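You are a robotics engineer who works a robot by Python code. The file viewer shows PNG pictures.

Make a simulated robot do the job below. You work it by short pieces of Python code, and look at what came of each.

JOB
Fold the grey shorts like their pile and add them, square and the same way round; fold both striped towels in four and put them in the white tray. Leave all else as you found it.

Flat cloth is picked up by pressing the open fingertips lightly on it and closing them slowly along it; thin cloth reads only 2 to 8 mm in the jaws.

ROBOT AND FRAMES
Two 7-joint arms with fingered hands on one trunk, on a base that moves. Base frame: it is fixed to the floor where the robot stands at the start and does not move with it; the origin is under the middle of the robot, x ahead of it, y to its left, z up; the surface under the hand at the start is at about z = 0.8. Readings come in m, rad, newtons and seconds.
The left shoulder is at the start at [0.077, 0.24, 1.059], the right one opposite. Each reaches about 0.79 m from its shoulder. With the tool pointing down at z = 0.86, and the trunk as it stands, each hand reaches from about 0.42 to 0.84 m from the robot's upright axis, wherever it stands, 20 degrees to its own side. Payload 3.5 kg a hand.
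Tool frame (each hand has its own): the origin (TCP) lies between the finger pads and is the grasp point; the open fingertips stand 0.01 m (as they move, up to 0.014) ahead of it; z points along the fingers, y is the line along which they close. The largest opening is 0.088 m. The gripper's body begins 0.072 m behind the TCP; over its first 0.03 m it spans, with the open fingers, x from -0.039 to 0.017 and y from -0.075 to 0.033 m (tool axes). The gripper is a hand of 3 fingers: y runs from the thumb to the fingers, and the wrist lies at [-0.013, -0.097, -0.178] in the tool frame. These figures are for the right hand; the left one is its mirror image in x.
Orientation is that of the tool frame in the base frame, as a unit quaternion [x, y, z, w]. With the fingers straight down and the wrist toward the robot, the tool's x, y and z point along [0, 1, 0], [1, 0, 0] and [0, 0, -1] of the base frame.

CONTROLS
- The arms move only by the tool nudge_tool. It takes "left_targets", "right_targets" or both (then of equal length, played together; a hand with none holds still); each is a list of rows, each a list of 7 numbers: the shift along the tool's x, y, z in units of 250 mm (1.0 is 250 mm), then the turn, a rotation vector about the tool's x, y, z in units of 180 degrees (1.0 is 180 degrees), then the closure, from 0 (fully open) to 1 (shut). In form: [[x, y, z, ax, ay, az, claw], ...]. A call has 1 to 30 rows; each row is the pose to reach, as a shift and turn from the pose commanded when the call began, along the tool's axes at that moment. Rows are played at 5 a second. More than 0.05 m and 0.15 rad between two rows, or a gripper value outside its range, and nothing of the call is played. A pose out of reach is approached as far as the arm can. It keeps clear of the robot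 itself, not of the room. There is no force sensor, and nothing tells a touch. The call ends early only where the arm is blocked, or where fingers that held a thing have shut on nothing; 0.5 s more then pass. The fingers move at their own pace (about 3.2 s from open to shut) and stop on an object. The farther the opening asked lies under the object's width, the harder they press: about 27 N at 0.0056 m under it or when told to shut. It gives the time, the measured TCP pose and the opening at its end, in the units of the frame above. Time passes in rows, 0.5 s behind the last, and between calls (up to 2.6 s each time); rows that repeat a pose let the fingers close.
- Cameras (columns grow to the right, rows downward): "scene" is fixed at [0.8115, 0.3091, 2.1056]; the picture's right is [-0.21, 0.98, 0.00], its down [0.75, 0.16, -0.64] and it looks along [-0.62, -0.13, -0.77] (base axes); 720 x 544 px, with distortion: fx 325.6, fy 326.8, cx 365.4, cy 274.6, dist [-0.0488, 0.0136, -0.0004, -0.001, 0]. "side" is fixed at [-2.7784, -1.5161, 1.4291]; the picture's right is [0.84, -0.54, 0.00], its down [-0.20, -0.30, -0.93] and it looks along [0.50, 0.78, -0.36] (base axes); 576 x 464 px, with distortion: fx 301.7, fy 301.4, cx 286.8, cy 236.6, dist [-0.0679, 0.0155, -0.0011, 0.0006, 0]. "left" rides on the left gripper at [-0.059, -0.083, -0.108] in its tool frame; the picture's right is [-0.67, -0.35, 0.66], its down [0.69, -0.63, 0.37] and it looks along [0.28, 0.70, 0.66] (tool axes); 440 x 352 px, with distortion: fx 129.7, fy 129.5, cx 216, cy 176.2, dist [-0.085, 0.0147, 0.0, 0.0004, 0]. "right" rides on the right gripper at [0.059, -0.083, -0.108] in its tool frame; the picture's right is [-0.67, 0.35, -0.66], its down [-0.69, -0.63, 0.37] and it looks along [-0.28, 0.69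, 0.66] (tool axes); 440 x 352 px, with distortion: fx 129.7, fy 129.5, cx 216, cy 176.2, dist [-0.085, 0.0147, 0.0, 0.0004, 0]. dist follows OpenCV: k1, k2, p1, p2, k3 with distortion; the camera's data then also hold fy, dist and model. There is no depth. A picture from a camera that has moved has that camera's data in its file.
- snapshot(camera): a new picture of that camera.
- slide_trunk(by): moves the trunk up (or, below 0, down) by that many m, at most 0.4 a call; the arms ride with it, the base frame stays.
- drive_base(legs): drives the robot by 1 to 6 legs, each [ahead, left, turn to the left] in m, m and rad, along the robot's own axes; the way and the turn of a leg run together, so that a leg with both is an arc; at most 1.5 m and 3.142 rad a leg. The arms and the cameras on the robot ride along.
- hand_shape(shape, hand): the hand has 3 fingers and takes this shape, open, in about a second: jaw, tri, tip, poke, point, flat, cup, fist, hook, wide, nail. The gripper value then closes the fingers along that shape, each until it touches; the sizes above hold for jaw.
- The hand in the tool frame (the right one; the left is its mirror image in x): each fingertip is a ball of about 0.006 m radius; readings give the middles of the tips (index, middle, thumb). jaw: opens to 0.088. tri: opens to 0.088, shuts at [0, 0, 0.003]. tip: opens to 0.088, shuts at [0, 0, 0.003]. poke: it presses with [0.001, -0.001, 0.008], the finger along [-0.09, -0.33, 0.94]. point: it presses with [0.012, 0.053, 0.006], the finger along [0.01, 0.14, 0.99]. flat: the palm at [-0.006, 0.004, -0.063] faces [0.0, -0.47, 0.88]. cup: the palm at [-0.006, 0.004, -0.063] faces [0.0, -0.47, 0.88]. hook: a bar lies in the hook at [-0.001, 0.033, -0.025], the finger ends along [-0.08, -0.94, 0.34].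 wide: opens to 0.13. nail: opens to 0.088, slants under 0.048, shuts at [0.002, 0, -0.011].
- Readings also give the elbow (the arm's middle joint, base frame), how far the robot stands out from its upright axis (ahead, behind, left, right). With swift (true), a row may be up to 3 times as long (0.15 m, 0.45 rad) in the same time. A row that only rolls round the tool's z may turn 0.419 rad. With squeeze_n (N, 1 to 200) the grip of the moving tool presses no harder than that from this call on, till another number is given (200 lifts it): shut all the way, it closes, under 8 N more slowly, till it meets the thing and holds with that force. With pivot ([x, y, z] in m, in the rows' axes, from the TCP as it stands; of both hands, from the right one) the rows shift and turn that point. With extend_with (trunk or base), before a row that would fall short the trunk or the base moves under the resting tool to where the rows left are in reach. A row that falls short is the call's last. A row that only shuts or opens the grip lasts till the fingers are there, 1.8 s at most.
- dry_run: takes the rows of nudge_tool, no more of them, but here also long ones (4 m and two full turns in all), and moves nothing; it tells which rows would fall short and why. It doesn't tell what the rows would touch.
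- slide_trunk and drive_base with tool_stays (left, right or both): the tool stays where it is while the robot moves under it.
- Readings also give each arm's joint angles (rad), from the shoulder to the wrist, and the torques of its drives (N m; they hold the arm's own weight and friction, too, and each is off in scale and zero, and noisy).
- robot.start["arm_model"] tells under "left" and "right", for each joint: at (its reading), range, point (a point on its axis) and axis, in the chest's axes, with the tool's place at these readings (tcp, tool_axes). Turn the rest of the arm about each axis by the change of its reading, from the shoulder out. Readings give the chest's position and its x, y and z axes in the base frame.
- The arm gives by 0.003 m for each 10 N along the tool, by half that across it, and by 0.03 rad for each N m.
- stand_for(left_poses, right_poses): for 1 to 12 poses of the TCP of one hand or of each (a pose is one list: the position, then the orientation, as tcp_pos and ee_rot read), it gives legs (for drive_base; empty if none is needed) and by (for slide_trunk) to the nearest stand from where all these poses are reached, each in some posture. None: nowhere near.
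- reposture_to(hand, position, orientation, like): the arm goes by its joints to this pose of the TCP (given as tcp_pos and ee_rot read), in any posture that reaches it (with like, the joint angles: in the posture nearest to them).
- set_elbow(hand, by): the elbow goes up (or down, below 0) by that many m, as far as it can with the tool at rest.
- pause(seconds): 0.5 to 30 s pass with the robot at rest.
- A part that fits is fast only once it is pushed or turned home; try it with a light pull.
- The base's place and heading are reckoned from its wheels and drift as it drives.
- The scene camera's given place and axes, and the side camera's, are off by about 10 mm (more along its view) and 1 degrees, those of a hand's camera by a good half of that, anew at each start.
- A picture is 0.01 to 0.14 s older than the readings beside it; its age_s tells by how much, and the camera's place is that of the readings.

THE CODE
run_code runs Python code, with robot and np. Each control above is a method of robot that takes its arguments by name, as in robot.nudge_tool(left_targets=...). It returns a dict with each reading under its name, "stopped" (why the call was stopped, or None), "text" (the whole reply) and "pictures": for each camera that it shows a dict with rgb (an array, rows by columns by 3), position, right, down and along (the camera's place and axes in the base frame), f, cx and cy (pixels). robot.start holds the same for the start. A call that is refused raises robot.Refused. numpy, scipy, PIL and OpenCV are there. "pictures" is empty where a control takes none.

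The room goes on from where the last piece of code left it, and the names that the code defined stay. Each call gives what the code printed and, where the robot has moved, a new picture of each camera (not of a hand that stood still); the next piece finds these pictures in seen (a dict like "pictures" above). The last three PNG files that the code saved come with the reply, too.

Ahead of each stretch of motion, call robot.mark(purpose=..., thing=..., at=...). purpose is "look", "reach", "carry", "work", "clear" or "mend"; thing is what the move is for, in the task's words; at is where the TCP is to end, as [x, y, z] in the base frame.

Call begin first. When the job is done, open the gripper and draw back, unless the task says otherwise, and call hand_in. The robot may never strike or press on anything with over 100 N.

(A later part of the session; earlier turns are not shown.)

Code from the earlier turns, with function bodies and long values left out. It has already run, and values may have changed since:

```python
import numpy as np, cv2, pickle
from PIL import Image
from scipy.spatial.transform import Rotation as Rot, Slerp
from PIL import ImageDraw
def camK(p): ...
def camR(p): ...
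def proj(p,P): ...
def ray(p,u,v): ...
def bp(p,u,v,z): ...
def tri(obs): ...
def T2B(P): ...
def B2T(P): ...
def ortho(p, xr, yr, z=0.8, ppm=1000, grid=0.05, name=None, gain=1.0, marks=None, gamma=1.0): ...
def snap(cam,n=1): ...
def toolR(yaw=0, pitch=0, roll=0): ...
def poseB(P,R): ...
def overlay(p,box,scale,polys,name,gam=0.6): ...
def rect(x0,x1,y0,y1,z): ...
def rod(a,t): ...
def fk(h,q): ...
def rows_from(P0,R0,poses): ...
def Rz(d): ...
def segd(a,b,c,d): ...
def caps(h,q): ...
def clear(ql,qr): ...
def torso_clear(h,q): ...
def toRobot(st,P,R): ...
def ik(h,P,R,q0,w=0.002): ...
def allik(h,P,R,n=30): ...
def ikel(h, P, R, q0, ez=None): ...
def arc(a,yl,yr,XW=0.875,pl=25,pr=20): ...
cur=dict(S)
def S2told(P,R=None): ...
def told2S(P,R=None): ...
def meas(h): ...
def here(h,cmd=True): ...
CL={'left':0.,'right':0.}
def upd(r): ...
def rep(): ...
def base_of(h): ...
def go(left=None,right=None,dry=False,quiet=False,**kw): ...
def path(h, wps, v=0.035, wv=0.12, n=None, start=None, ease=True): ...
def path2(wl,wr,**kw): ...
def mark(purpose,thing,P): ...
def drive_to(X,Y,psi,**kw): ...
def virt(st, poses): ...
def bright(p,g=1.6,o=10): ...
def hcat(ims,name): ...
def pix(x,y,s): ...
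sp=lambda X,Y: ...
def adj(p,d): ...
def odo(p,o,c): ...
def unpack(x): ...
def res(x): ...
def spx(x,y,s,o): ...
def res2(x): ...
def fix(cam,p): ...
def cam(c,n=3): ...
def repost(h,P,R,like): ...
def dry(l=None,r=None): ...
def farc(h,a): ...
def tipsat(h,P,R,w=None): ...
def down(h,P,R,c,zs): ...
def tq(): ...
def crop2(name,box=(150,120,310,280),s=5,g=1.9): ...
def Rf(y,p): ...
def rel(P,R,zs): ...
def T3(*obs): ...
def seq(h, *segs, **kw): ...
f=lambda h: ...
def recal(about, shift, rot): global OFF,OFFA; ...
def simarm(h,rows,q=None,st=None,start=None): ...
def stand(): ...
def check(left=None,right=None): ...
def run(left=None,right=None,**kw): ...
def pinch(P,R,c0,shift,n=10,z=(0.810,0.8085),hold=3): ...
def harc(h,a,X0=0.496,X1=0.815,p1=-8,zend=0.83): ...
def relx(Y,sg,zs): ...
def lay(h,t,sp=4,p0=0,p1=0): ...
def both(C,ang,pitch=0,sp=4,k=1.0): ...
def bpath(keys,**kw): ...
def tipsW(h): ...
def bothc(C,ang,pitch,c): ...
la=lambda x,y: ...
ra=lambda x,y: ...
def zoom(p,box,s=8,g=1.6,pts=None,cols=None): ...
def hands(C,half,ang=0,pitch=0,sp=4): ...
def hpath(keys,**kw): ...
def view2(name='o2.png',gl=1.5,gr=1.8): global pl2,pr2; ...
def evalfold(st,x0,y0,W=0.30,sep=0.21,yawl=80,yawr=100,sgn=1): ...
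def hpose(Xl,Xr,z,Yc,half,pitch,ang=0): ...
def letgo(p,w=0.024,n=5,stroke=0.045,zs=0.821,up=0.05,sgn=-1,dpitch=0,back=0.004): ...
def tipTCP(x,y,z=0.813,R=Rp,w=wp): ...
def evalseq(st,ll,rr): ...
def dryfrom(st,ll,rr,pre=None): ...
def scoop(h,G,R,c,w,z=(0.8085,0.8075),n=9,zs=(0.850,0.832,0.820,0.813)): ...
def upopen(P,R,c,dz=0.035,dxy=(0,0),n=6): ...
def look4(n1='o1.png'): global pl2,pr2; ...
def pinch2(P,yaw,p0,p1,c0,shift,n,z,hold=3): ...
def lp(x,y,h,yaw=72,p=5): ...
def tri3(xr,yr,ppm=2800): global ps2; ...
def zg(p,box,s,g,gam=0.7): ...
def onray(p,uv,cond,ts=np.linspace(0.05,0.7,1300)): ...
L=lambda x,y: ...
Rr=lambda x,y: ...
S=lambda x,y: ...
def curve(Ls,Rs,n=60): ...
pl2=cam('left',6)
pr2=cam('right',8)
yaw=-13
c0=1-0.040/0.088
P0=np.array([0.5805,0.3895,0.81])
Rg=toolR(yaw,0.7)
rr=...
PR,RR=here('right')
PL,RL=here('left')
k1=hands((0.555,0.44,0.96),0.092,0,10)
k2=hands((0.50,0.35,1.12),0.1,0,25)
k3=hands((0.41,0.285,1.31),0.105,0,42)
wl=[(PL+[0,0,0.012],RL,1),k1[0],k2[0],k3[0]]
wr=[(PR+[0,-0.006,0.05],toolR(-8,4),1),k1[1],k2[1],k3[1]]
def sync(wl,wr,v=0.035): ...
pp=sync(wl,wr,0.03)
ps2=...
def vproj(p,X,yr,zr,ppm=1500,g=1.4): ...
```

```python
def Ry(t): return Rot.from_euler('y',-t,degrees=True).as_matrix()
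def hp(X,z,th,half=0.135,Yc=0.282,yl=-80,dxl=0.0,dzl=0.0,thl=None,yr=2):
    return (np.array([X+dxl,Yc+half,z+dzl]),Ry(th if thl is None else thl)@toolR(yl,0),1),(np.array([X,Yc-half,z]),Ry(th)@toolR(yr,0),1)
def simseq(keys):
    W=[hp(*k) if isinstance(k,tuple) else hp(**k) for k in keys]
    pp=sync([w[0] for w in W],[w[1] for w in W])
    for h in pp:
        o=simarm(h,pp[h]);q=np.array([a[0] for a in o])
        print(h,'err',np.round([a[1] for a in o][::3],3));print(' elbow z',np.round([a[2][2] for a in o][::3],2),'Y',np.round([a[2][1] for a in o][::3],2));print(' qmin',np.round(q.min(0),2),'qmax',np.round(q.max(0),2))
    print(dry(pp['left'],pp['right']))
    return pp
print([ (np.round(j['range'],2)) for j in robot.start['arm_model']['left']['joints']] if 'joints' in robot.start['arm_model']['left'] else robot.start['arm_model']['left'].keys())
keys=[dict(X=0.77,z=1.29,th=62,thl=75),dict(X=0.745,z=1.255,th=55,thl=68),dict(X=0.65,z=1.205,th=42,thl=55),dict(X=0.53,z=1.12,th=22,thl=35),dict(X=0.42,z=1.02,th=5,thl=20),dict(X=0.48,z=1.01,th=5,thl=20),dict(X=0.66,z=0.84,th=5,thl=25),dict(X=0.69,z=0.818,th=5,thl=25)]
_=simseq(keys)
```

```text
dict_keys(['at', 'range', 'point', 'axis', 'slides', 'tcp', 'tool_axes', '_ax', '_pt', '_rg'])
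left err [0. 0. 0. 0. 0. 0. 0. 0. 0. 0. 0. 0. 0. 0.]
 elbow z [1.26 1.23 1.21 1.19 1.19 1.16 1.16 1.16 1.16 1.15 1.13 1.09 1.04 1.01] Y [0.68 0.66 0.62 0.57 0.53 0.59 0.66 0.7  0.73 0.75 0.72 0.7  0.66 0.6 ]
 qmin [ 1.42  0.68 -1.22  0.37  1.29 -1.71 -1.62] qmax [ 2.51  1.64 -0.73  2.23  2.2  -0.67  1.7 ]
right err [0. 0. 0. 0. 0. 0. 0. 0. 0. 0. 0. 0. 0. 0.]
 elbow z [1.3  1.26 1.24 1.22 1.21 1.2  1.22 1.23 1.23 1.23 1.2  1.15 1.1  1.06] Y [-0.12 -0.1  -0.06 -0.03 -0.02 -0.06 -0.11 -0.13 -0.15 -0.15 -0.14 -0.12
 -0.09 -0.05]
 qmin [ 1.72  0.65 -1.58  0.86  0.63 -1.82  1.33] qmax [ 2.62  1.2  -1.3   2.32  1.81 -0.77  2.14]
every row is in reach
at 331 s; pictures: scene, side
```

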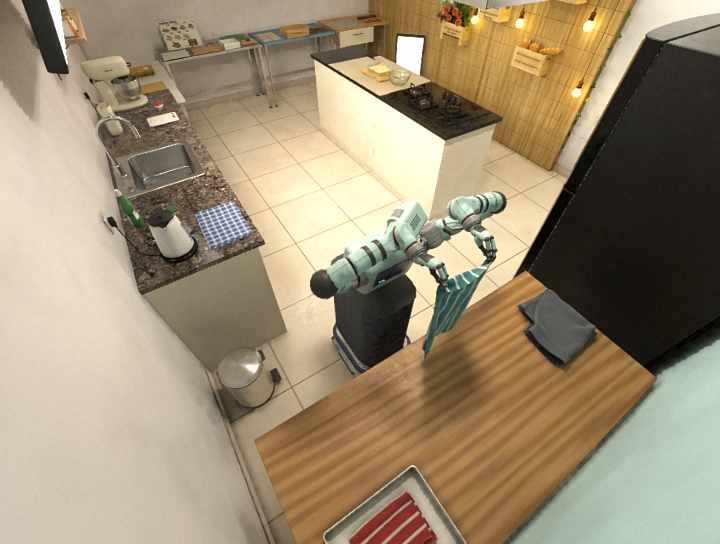

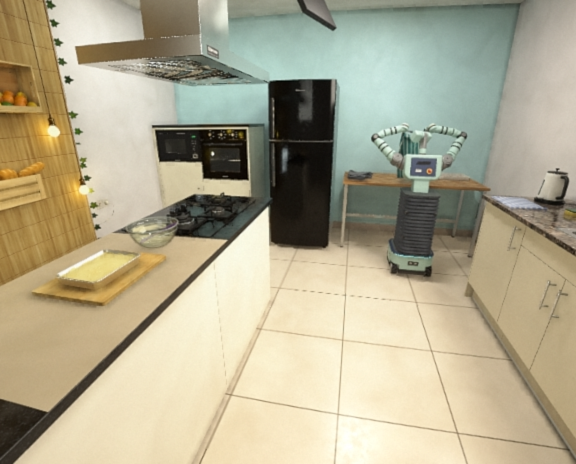

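```python
W=[hp(0.56,1.315,50,half=0.125,yl=-50,thl=52),hp(0.75,1.30,58,thl=68)]
pp=sync([w[0] for w in W],[w[1] for w in W],0.028)
if check(**pp):
    mark('work','teal towel (spread)',W[-1][1][0])
    go(**pp)
    view2();ps2=cam('scene',3)
    hcat([vproj(p,0.75,(0.08,0.50),(0.8,1.38),ppm=1350,g=g) for p,g in((pl2,1.4),(pr2,1.7),(ps2,1.4))],'o1.png')
    print(cur['left_fingertips'],cur['right_fingertips'])
```

```text
every row is in reach | left n16 elbow z>=1.20 Y 0.51..0.69 j4<=2.11 err 0.000 | right n16 elbow z>=1.22 Y -0.13..-0.03 j4<=2.02 err 0.000
t 334.8 stopped None stand [-0.039  0.248 -0.036] chest z 1.0661
left [0.7512 0.4134 1.301 ] w 0.0 cmd-meas [-1.2  3.6 -1. ] rot 0.007 yaw -86 z [ 0.93 -0.   -0.38] q [ 2.2   0.64 -0.78  0.23  2.1  -1.13 -1.52] elbow [0.33 0.5  1.23]
right [0.7497 0.1461 1.2996] w 0.0029 cmd-meas [0.3 0.9 0.4] rot 0.004 yaw 4 z [ 0.85  0.   -0.53] q [ 2.19  0.76 -1.34  0.99  0.78 -0.89  1.39] elbow [ 0.33 -0.04  1.22]
[[-0.0053, 0.0016, 0.0028], [0.0054, 0.0065, 0.0035], [0.0006, 0.002, -0.0007]] [[0.0052, 0.0082, 0.0024], [-0.0089, 0.0047, 0.0016], [0.0007, -0.0019, -0.0003]]
at 336 s; pictures: scene, right, left, side, o2.png, o1.png
```

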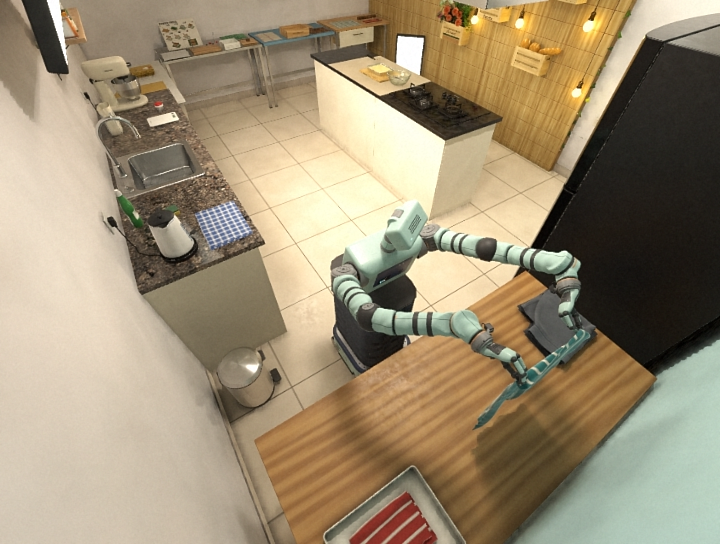

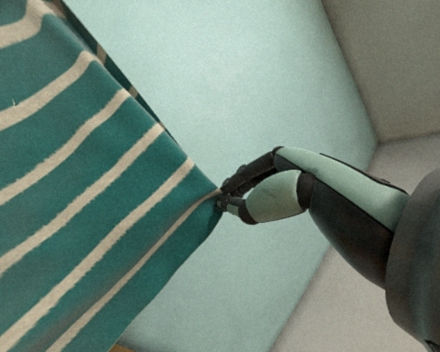

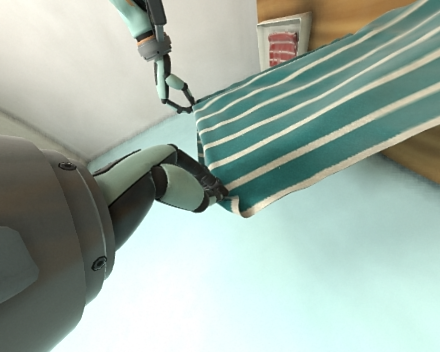

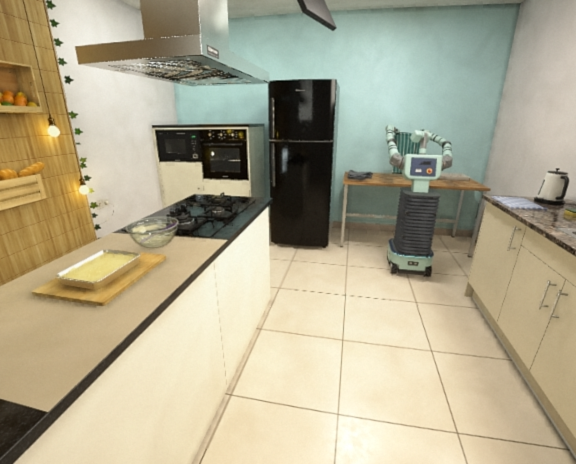

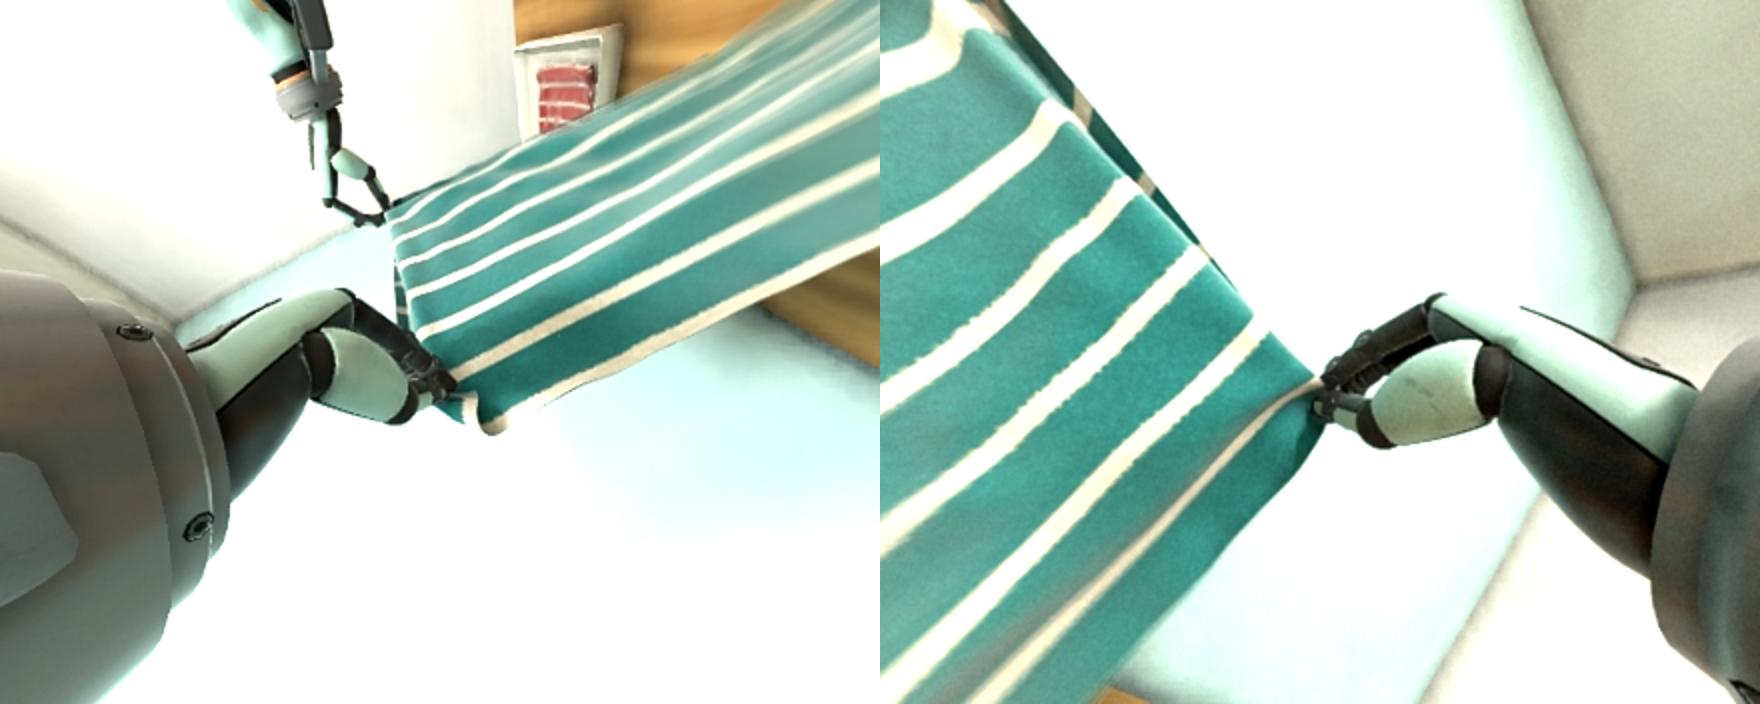

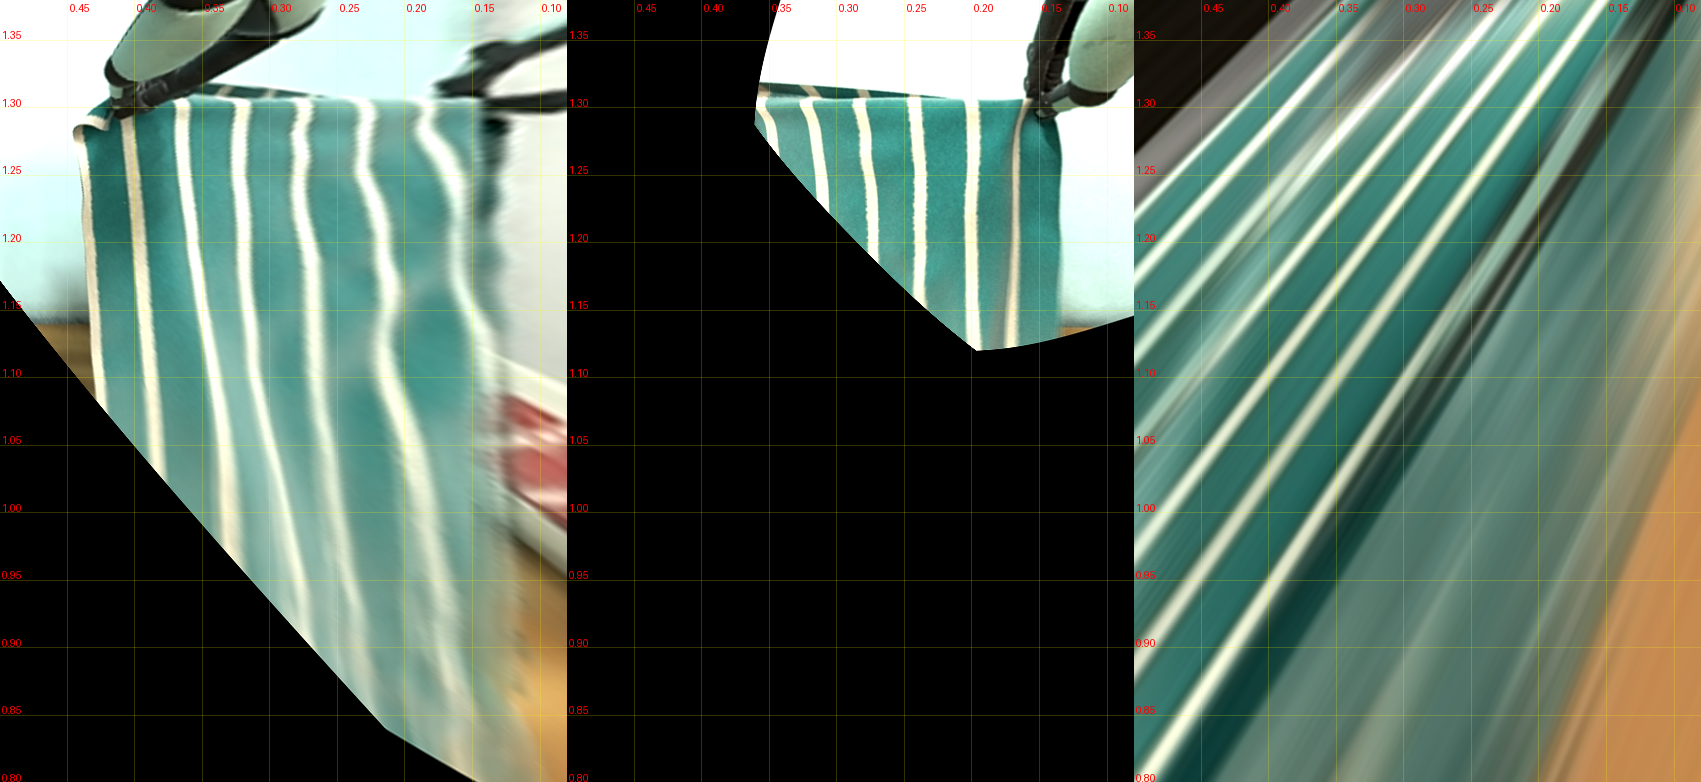

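```python
H=0.133
keys=[dict(X=0.728,z=1.25,th=52,thl=62,half=H,dzl=0.014),dict(X=0.63,z=1.195,th=40,thl=48,half=H,dzl=0.013,dxl=-0.006),dict(X=0.515,z=1.11,th=22,thl=28,half=H,dzl=0.011,dxl=-0.011),dict(X=0.415,z=1.01,th=4,thl=10,half=H,dzl=0.01,dxl=-0.012)]
W=[hp(**k) for k in keys]
pp=sync([w[0] for w in W],[w[1] for w in W],0.024)
if check(**pp):
    mark('work','teal towel (lay flat)',W[-1][1][0])
    go(**pp)
    view2();ps2=cam('scene',4)
    ortho(bright(ps2,1.3),(0.33,0.85),(0.0,0.6),z=0.803,ppm=1600,grid=0.05,name='o1.png')
    print(cur['left_fingertips'],cur['right_fingertips'])
```

```text
every row is in reach | left n23 elbow z>=1.16 Y 0.53..0.74 j4<=2.18 err 0.000 | right n23 elbow z>=1.20 Y -0.15..-0.04 j4<=2.33 err 0.000
t 343.6 stopped None stand [-0.041  0.249 -0.036] chest z 1.0653
left [0.402  0.4139 1.0207] w 0.0 cmd-meas [ 1.   1.1 -0.7] rot 0.004 yaw -80 z [ 0.18 -0.   -0.98] q [ 1.78  1.6  -1.14  2.18  2.38 -1.13 -0.15] elbow [0.19 0.74 1.16]
right [0.4147 0.1486 1.0098] w 0.0029 cmd-meas [0.3 0.4 0.2] rot 0.004 yaw 2 z [ 0.07  0.   -1.  ] q [ 2.21  1.19 -1.48  2.34  1.82 -1.68  2.17] elbow [ 0.27 -0.15  1.22]
[[-0.0058, 0.0004, 0.0024], [0.0048, 0.0075, 0.0036], [0.002, 0.0015, -0.0016]] [[0.0052, 0.0082, 0.0024], [-0.0089, 0.0047, 0.0016], [0.0006, -0.0007, -0.0002]]
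at 344 s; pictures: scene, right, left, side, o2.png, o1.png
```

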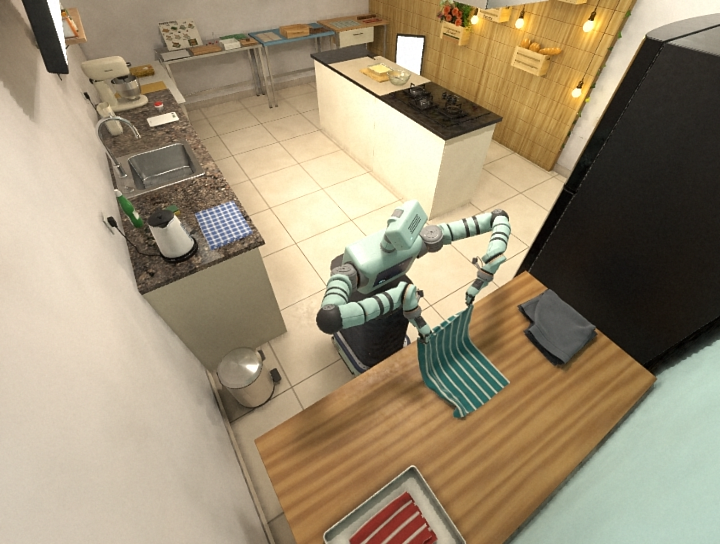

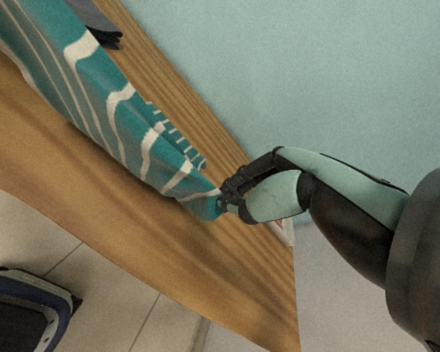

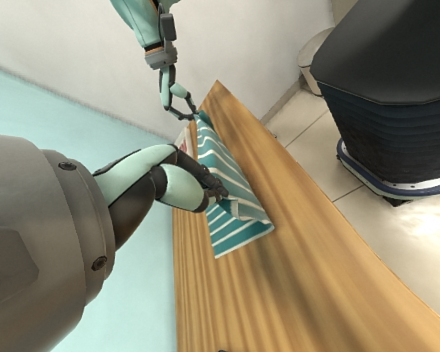

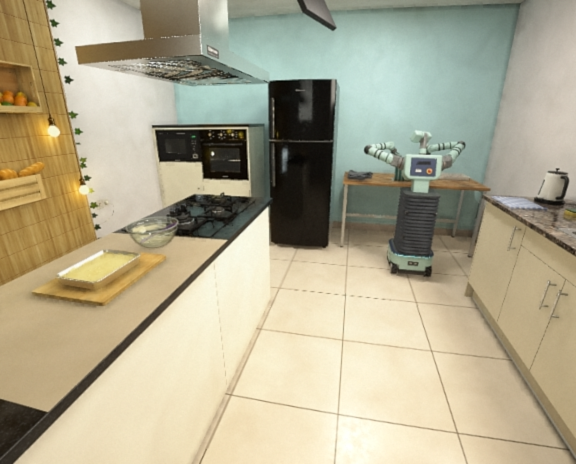

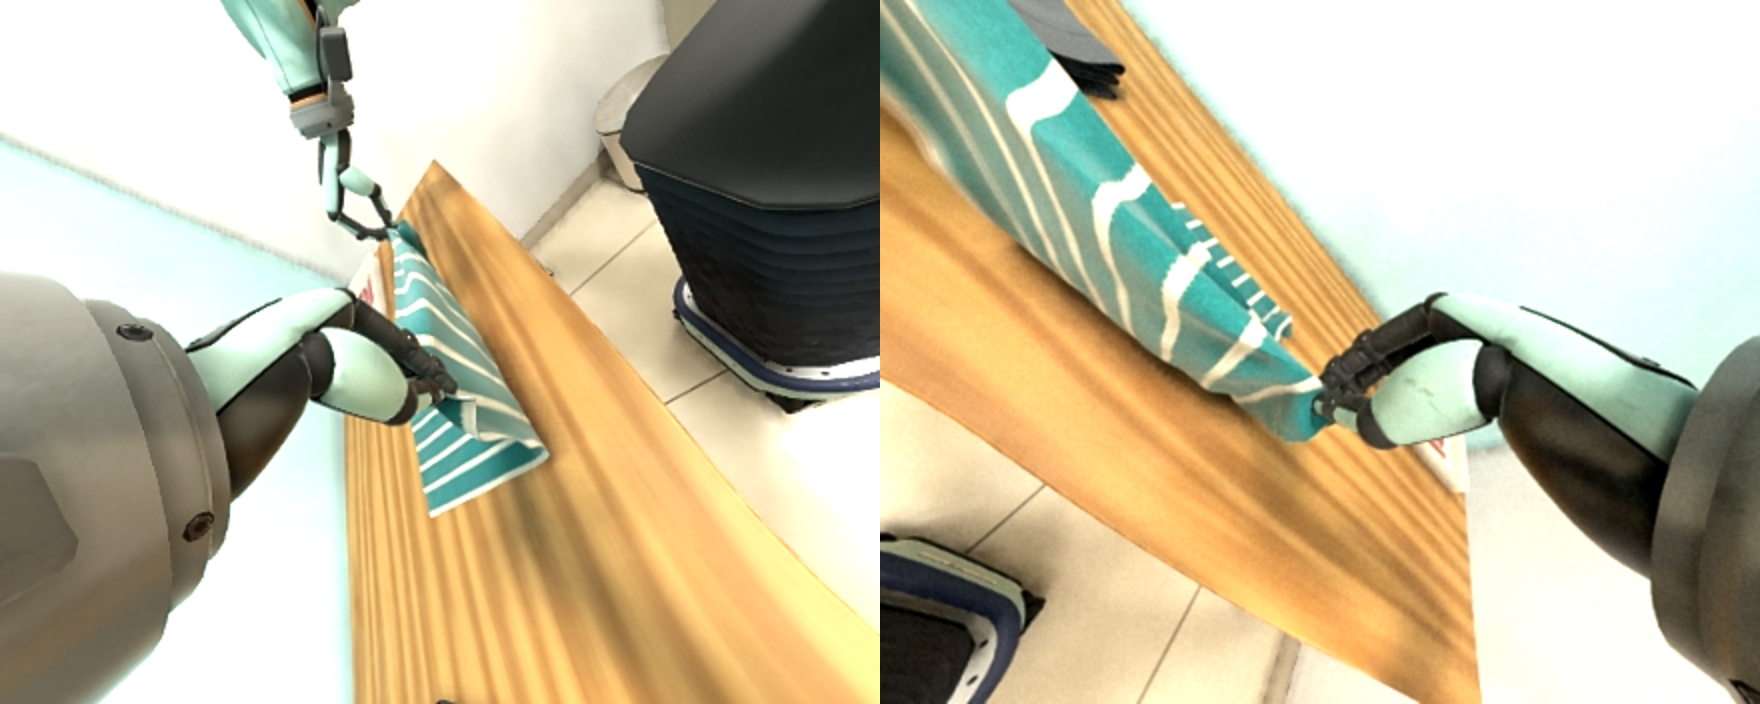

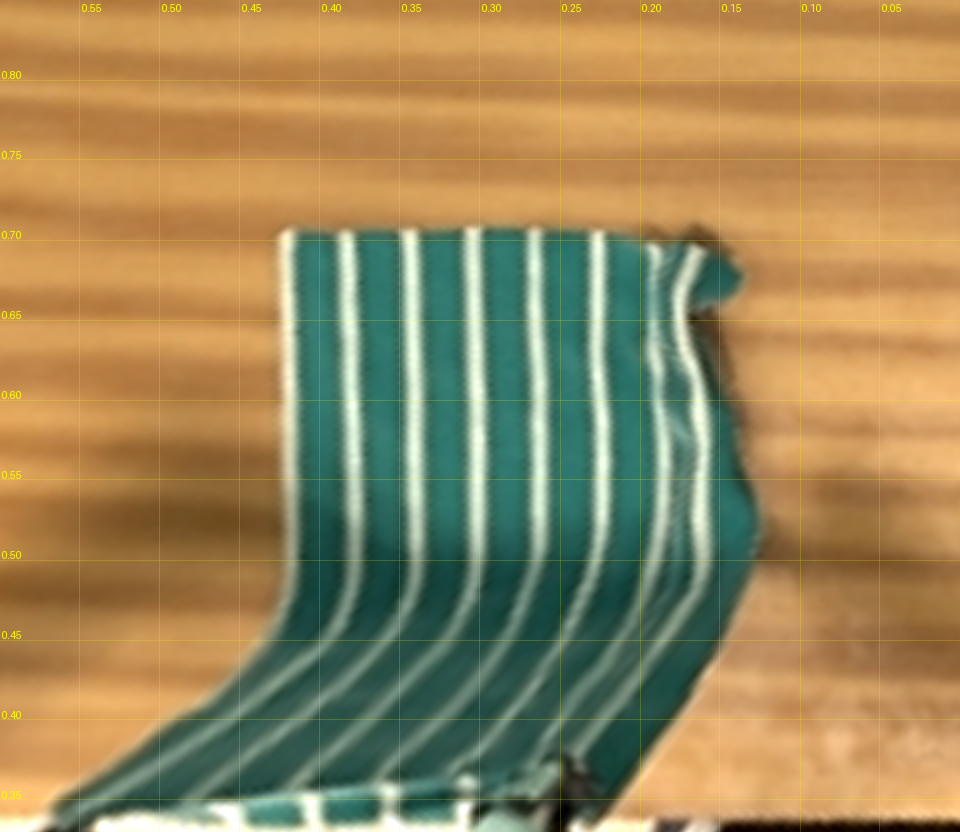

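```python
ps2=cam('scene',8)
uv=proj(ps2,T2B(np.array([0.62,0.17,0.81])));u,v=uv.astype(int)
hcat([zg(ps2,(u-32,v-35,u+32,v+25),14,1.4,0.75),zg(pr2,(160,125,220,185),14,1.8,0.8)],'o1.png')
```

```text
at 344 s; pictures: o1.png
```

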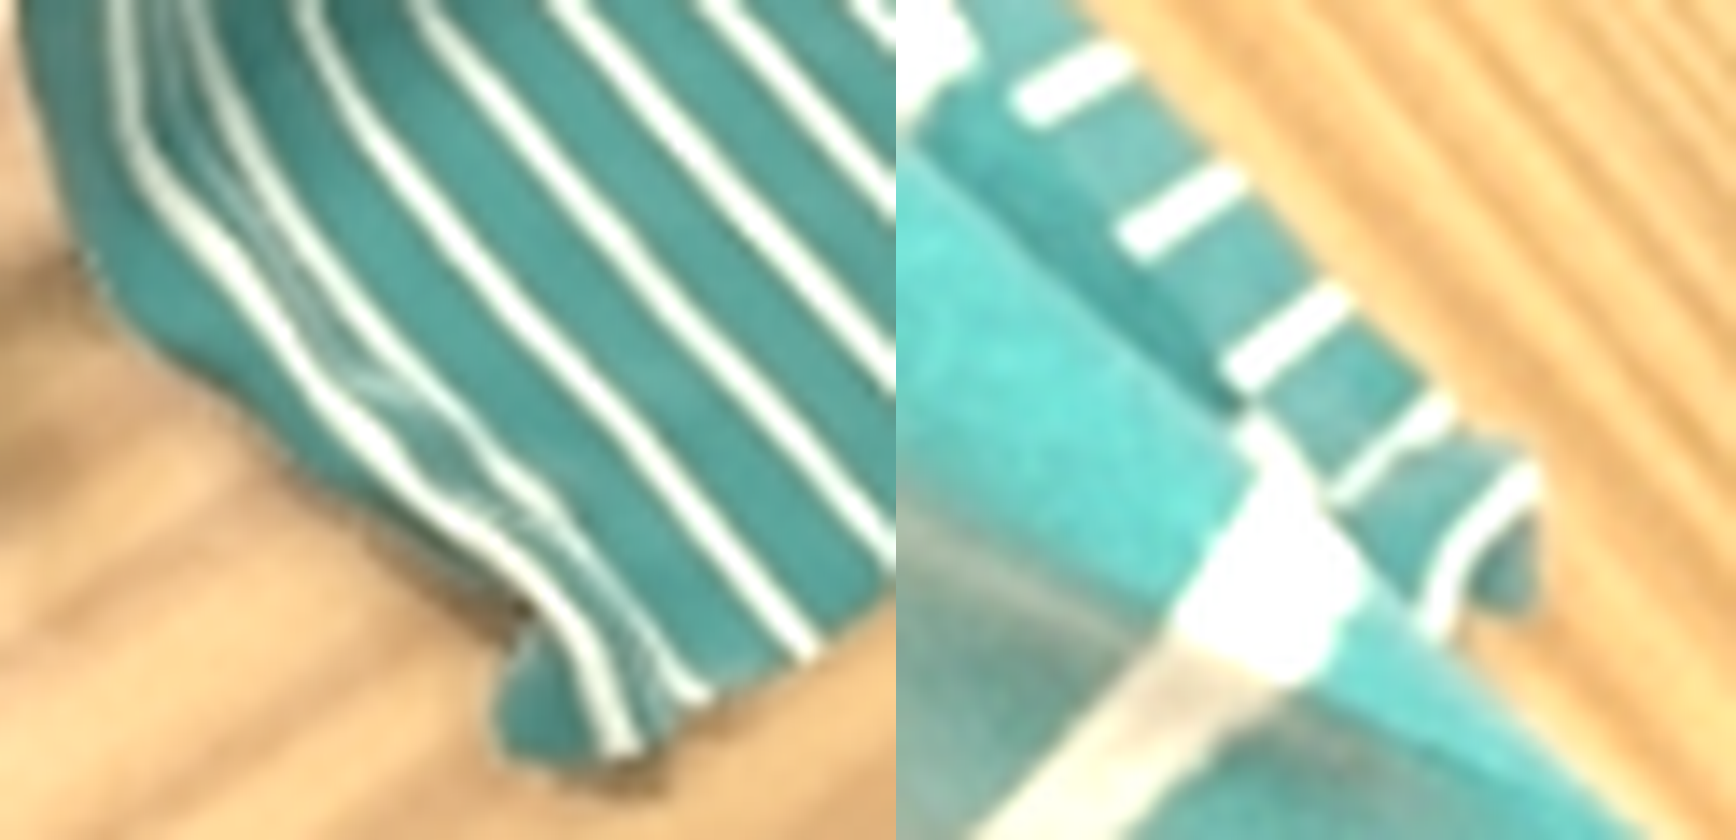

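```python
st=stand()
mark('work','teal towel (draw it flat)',here('right')[0]+[-0.12,0,0])
drive_to(st[0]-0.12,st[1],st[2])
view2();ps2=cam('scene',6)
ortho(bright(ps2,1.3),(0.3,0.78),(0.0,0.6),z=0.803,ppm=1600,grid=0.05,name='o1.png')
print(cur['left_fingertips'],cur['right_fingertips'])
```

```text
t 346.3 stopped None stand [-0.165  0.249  0.078] chest z 1.0652
left [0.2785 0.4148 1.0206] w 0.0 cmd-meas [-0.4  0.5 -0.6] rot 0.004 yaw -80 z [ 0.17 -0.   -0.98] q [ 1.78  1.59 -1.14  2.18  2.39 -1.14 -0.15] elbow [0.07 0.74 1.16]
right [0.2915 0.1499 1.0093] w 0.0029 cmd-meas [ 0.1 -0.5  0.7] rot 0.005 yaw 2 z [ 0.07  0.   -1.  ] q [ 2.21  1.19 -1.48  2.34  1.82 -1.68  2.17] elbow [ 0.15 -0.15  1.22]
[[-0.0058, 0.0004, 0.0024], [0.0048, 0.0075, 0.0036], [0.002, 0.0015, -0.0016]] [[0.0052, 0.0082, 0.0024], [-0.0089, 0.0047, 0.0016], [0.0006, -0.0007, -0.0002]]
at 347 s; pictures: scene, right, left, side, o2.png, o1.png
```

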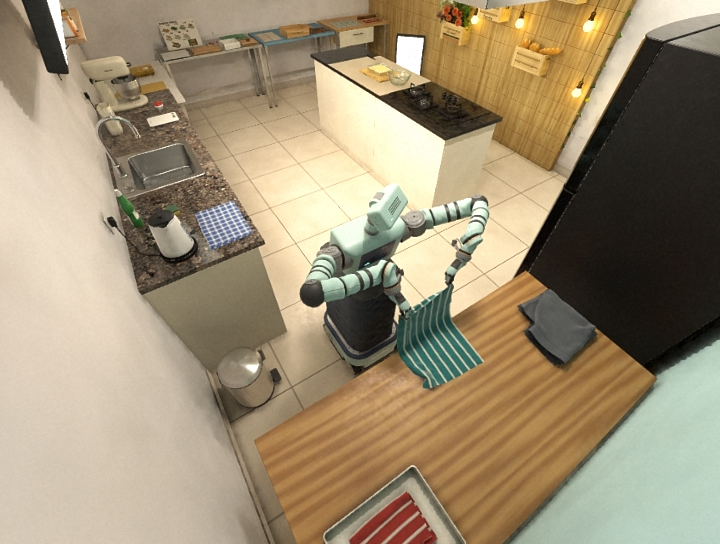

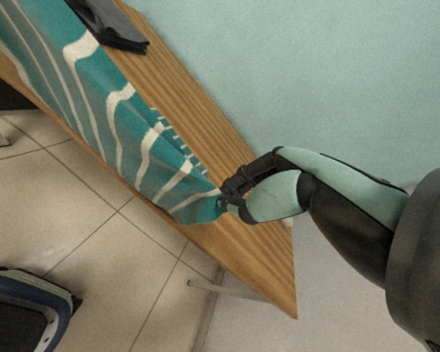

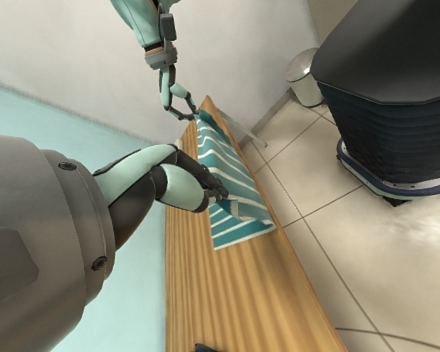

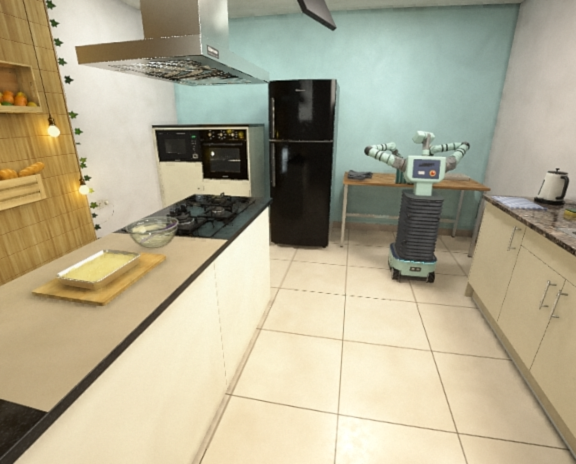

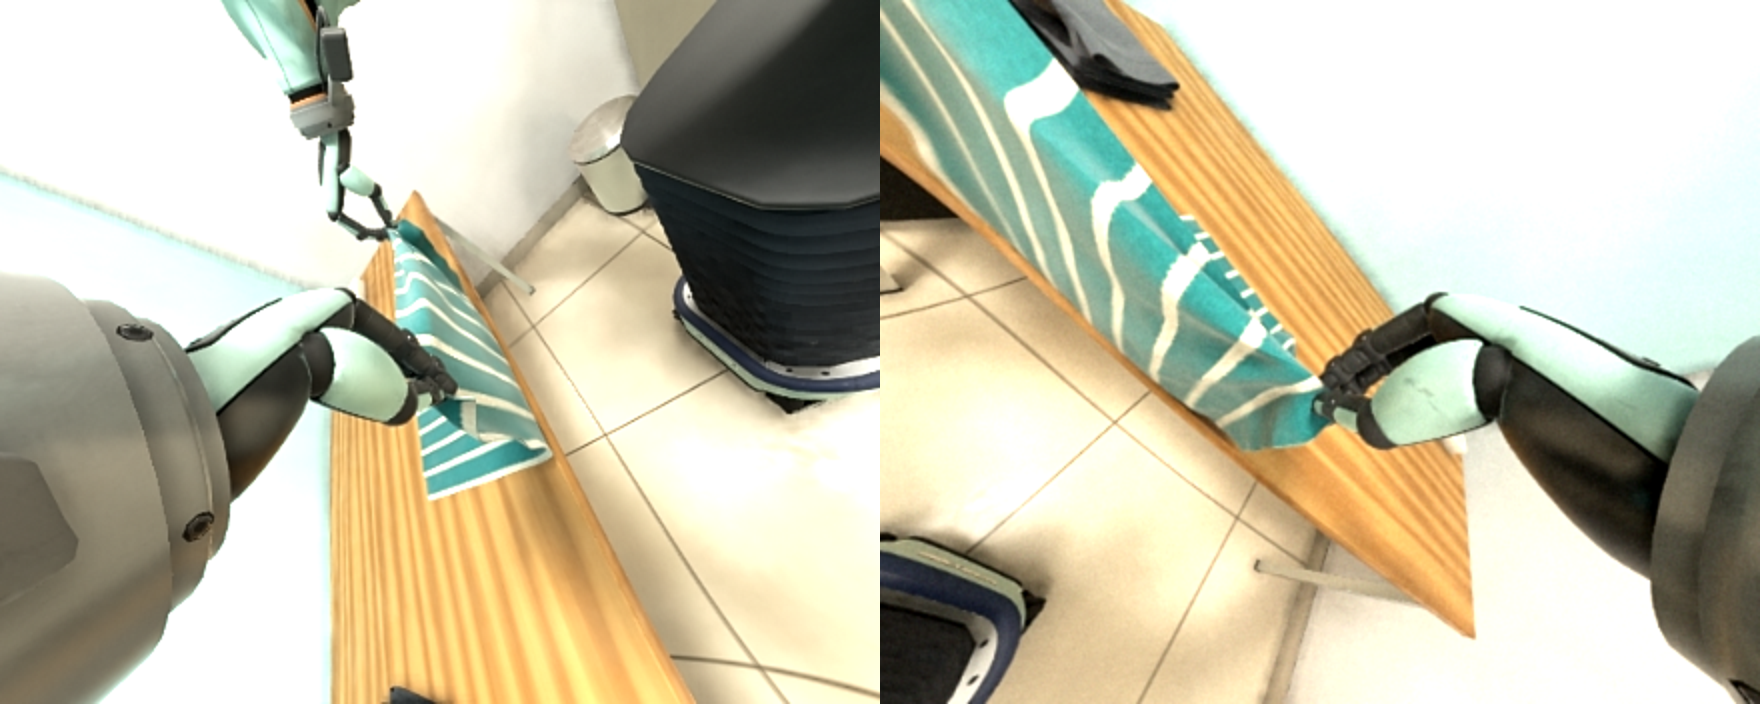

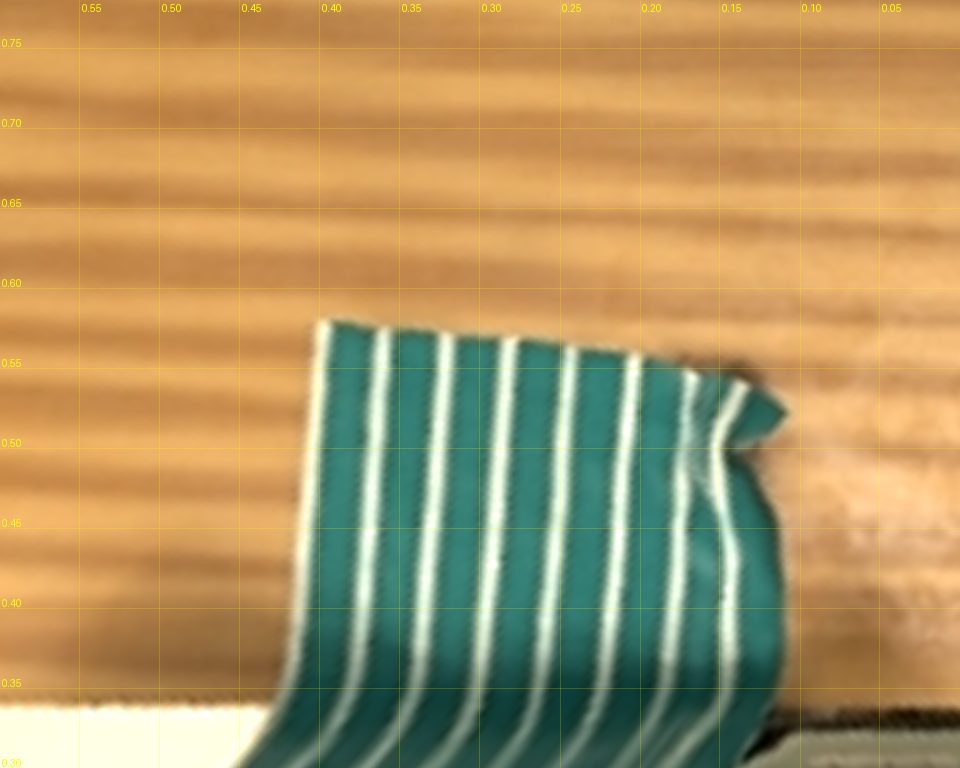

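```python
ps2=cam('scene',12);pr2=cam('right',10);pl2=cam('left',6)
uv=proj(ps2,T2B(np.array([0.50,0.14,0.81])));u,v=uv.astype(int)
print(proj(pl2,T2B(np.array([0.50,0.14,0.81]))),proj(pr2,T2B(np.array([0.50,0.14,0.81]))))
hcat([zg(ps2,(u-20,v-20,u+20,v+20),20,1.4,0.75),zg(pr2,(180,155,220,195),20,1.8,0.8)],'o1.png')
```

```text
[210.16337376 178.78537781] [200.01727981 174.75668347]
at 347 s; pictures: o1.png
```

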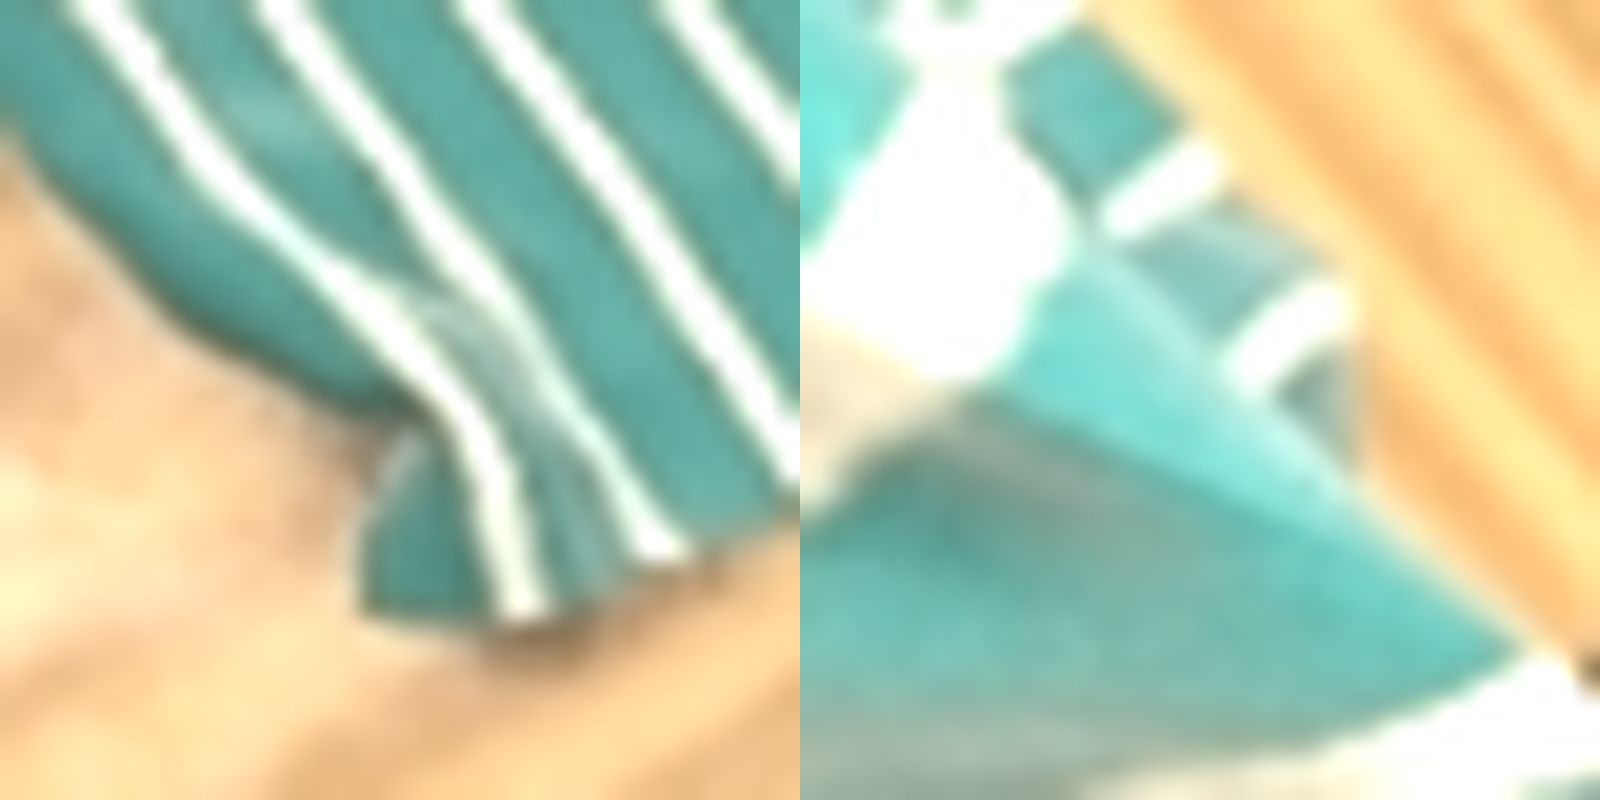

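```python
hcat([ortho(bright(p,g),(0.32,0.62),(0.07,0.46),z=0.803,ppm=1500,grid=0.02) for p,g in((pl2,1.5),(pr2,1.7),(ps2,1.3))],'o1.png')
hcat([ortho(bright(p,g),(0.52,0.62),(0.32,0.44),z=0.803,ppm=6000,grid=0.01) for p,g in((pl2,1.3),(ps2,1.3))],'o2.png')
```

```text
at 347 s; pictures: o1.png, o2.png
```

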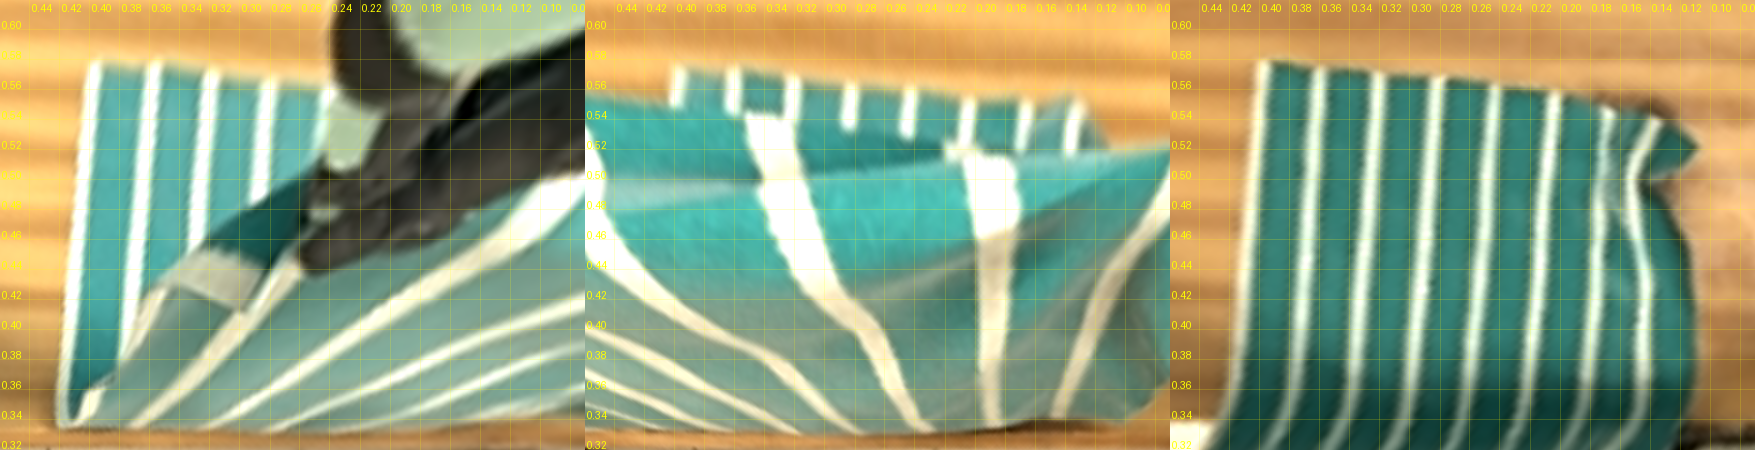

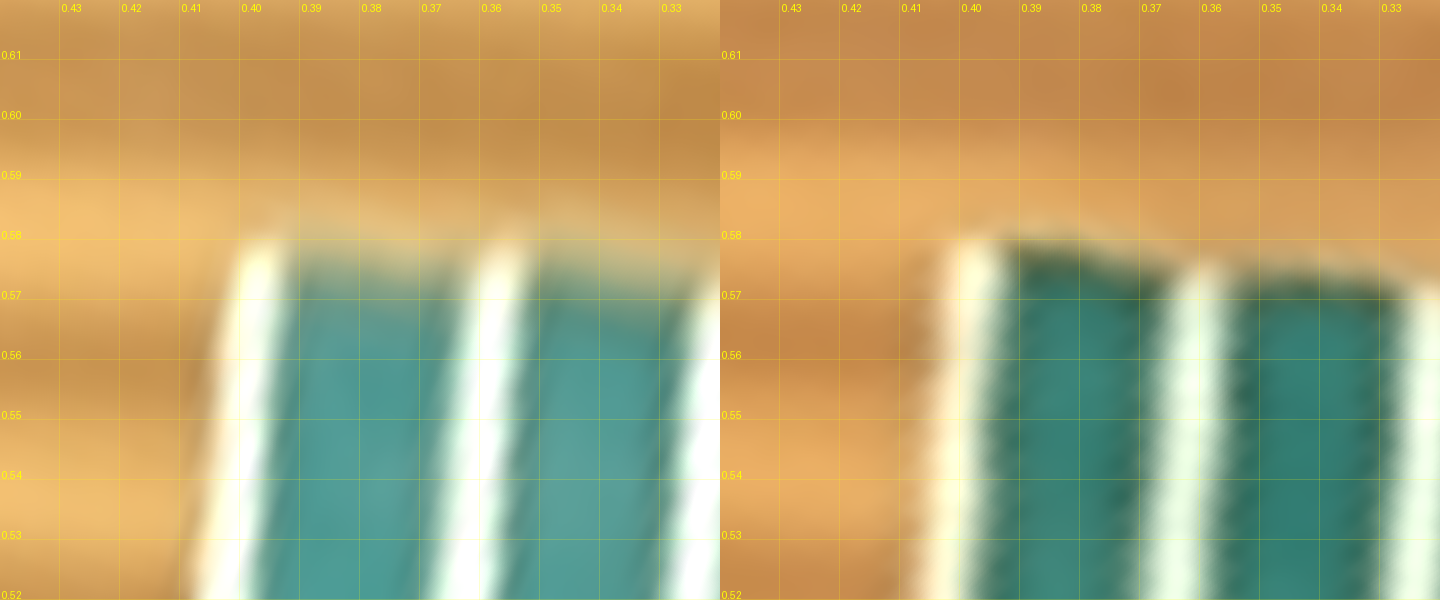

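```python
BL=np.array([0.579,0.401,0]);ang=-5.5
def fpose(sl,sr,hl,hr,thl,thr,ul=0.031,ur=0.298,yl=-85,yr=-3):
    a=Rz(ang)@np.array([1,0,0.]);e=Rz(ang)@np.array([0,-1,0.])
    return (BL-a*sl+e*ul+[0,0,0.805+hl],Ry(thl)@toolR(yl,0),1),(BL-a*sr+e*ur+[0,0,0.805+hr],Ry(thr)@toolR(yr,0),1)
W=[fpose(0.24,0.24,0.211,0.184,12,4,ul=0.028,ur=0.293),fpose(0.19,0.19,0.163,0.134,15,4,ur=0.296),fpose(0.13,0.13,0.103,0.074,20,4,ur=0.296)]
print([np.linalg.norm(w[0][0]-w[1][0]).round(4) for w in W],[ (w[0][0].round(3),w[1][0].round(3)) for w in W])
pp=sync([w[0] for w in W],[w[1] for w in W],0.02)
if check(**pp):
    mark('work','teal towel (first fold)',W[-1][1][0])
    go(**pp)
    view2();ps2=cam('scene',5)
    hcat([ortho(bright(p,g),(0.28,0.62),(0.05,0.47),z=0.806,ppm=1400,grid=0.02) for p,g in((pl2,1.5),(pr2,1.7),(ps2,1.3))],'o1.png')
```

```text
[np.float64(0.2664), np.float64(0.2666), np.float64(0.2666)] [(array([0.337, 0.396, 1.016]), array([0.312, 0.132, 0.989])), (array([0.387, 0.388, 0.968]), array([0.362, 0.125, 0.939])), (array([0.447, 0.383, 0.908]), array([0.421, 0.119, 0.879]))]
every row is in reach | left n13 elbow z>=1.08 Y 0.67..0.74 j4<=2.15 err 0.000 | right n13 elbow z>=1.12 Y -0.16..-0.14 j4<=2.33 err 0.000
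t 350.1 stopped None stand [-0.163  0.248  0.078] chest z 1.0648
left [0.447  0.3812 0.9091] w 0.0 cmd-meas [-0.3  1.4 -1.1] rot 0.002 yaw -85 z [ 0.34  0.   -0.94] q [ 1.56  1.13 -1.18  1.63  2.07 -0.98 -0.57] elbow [0.17 0.67 1.08]
right [0.421  0.1194 0.8784] w 0.0029 cmd-meas [ 0.3 -0.5  0.6] rot 0.001 yaw -3 z [ 0.07 -0.   -1.  ] q [ 1.81  1.05 -1.56  1.95  1.32 -1.42  1.96] elbow [ 0.19 -0.14  1.12]
at 350 s; pictures: scene, right, left, side, o2.png, o1.png
```

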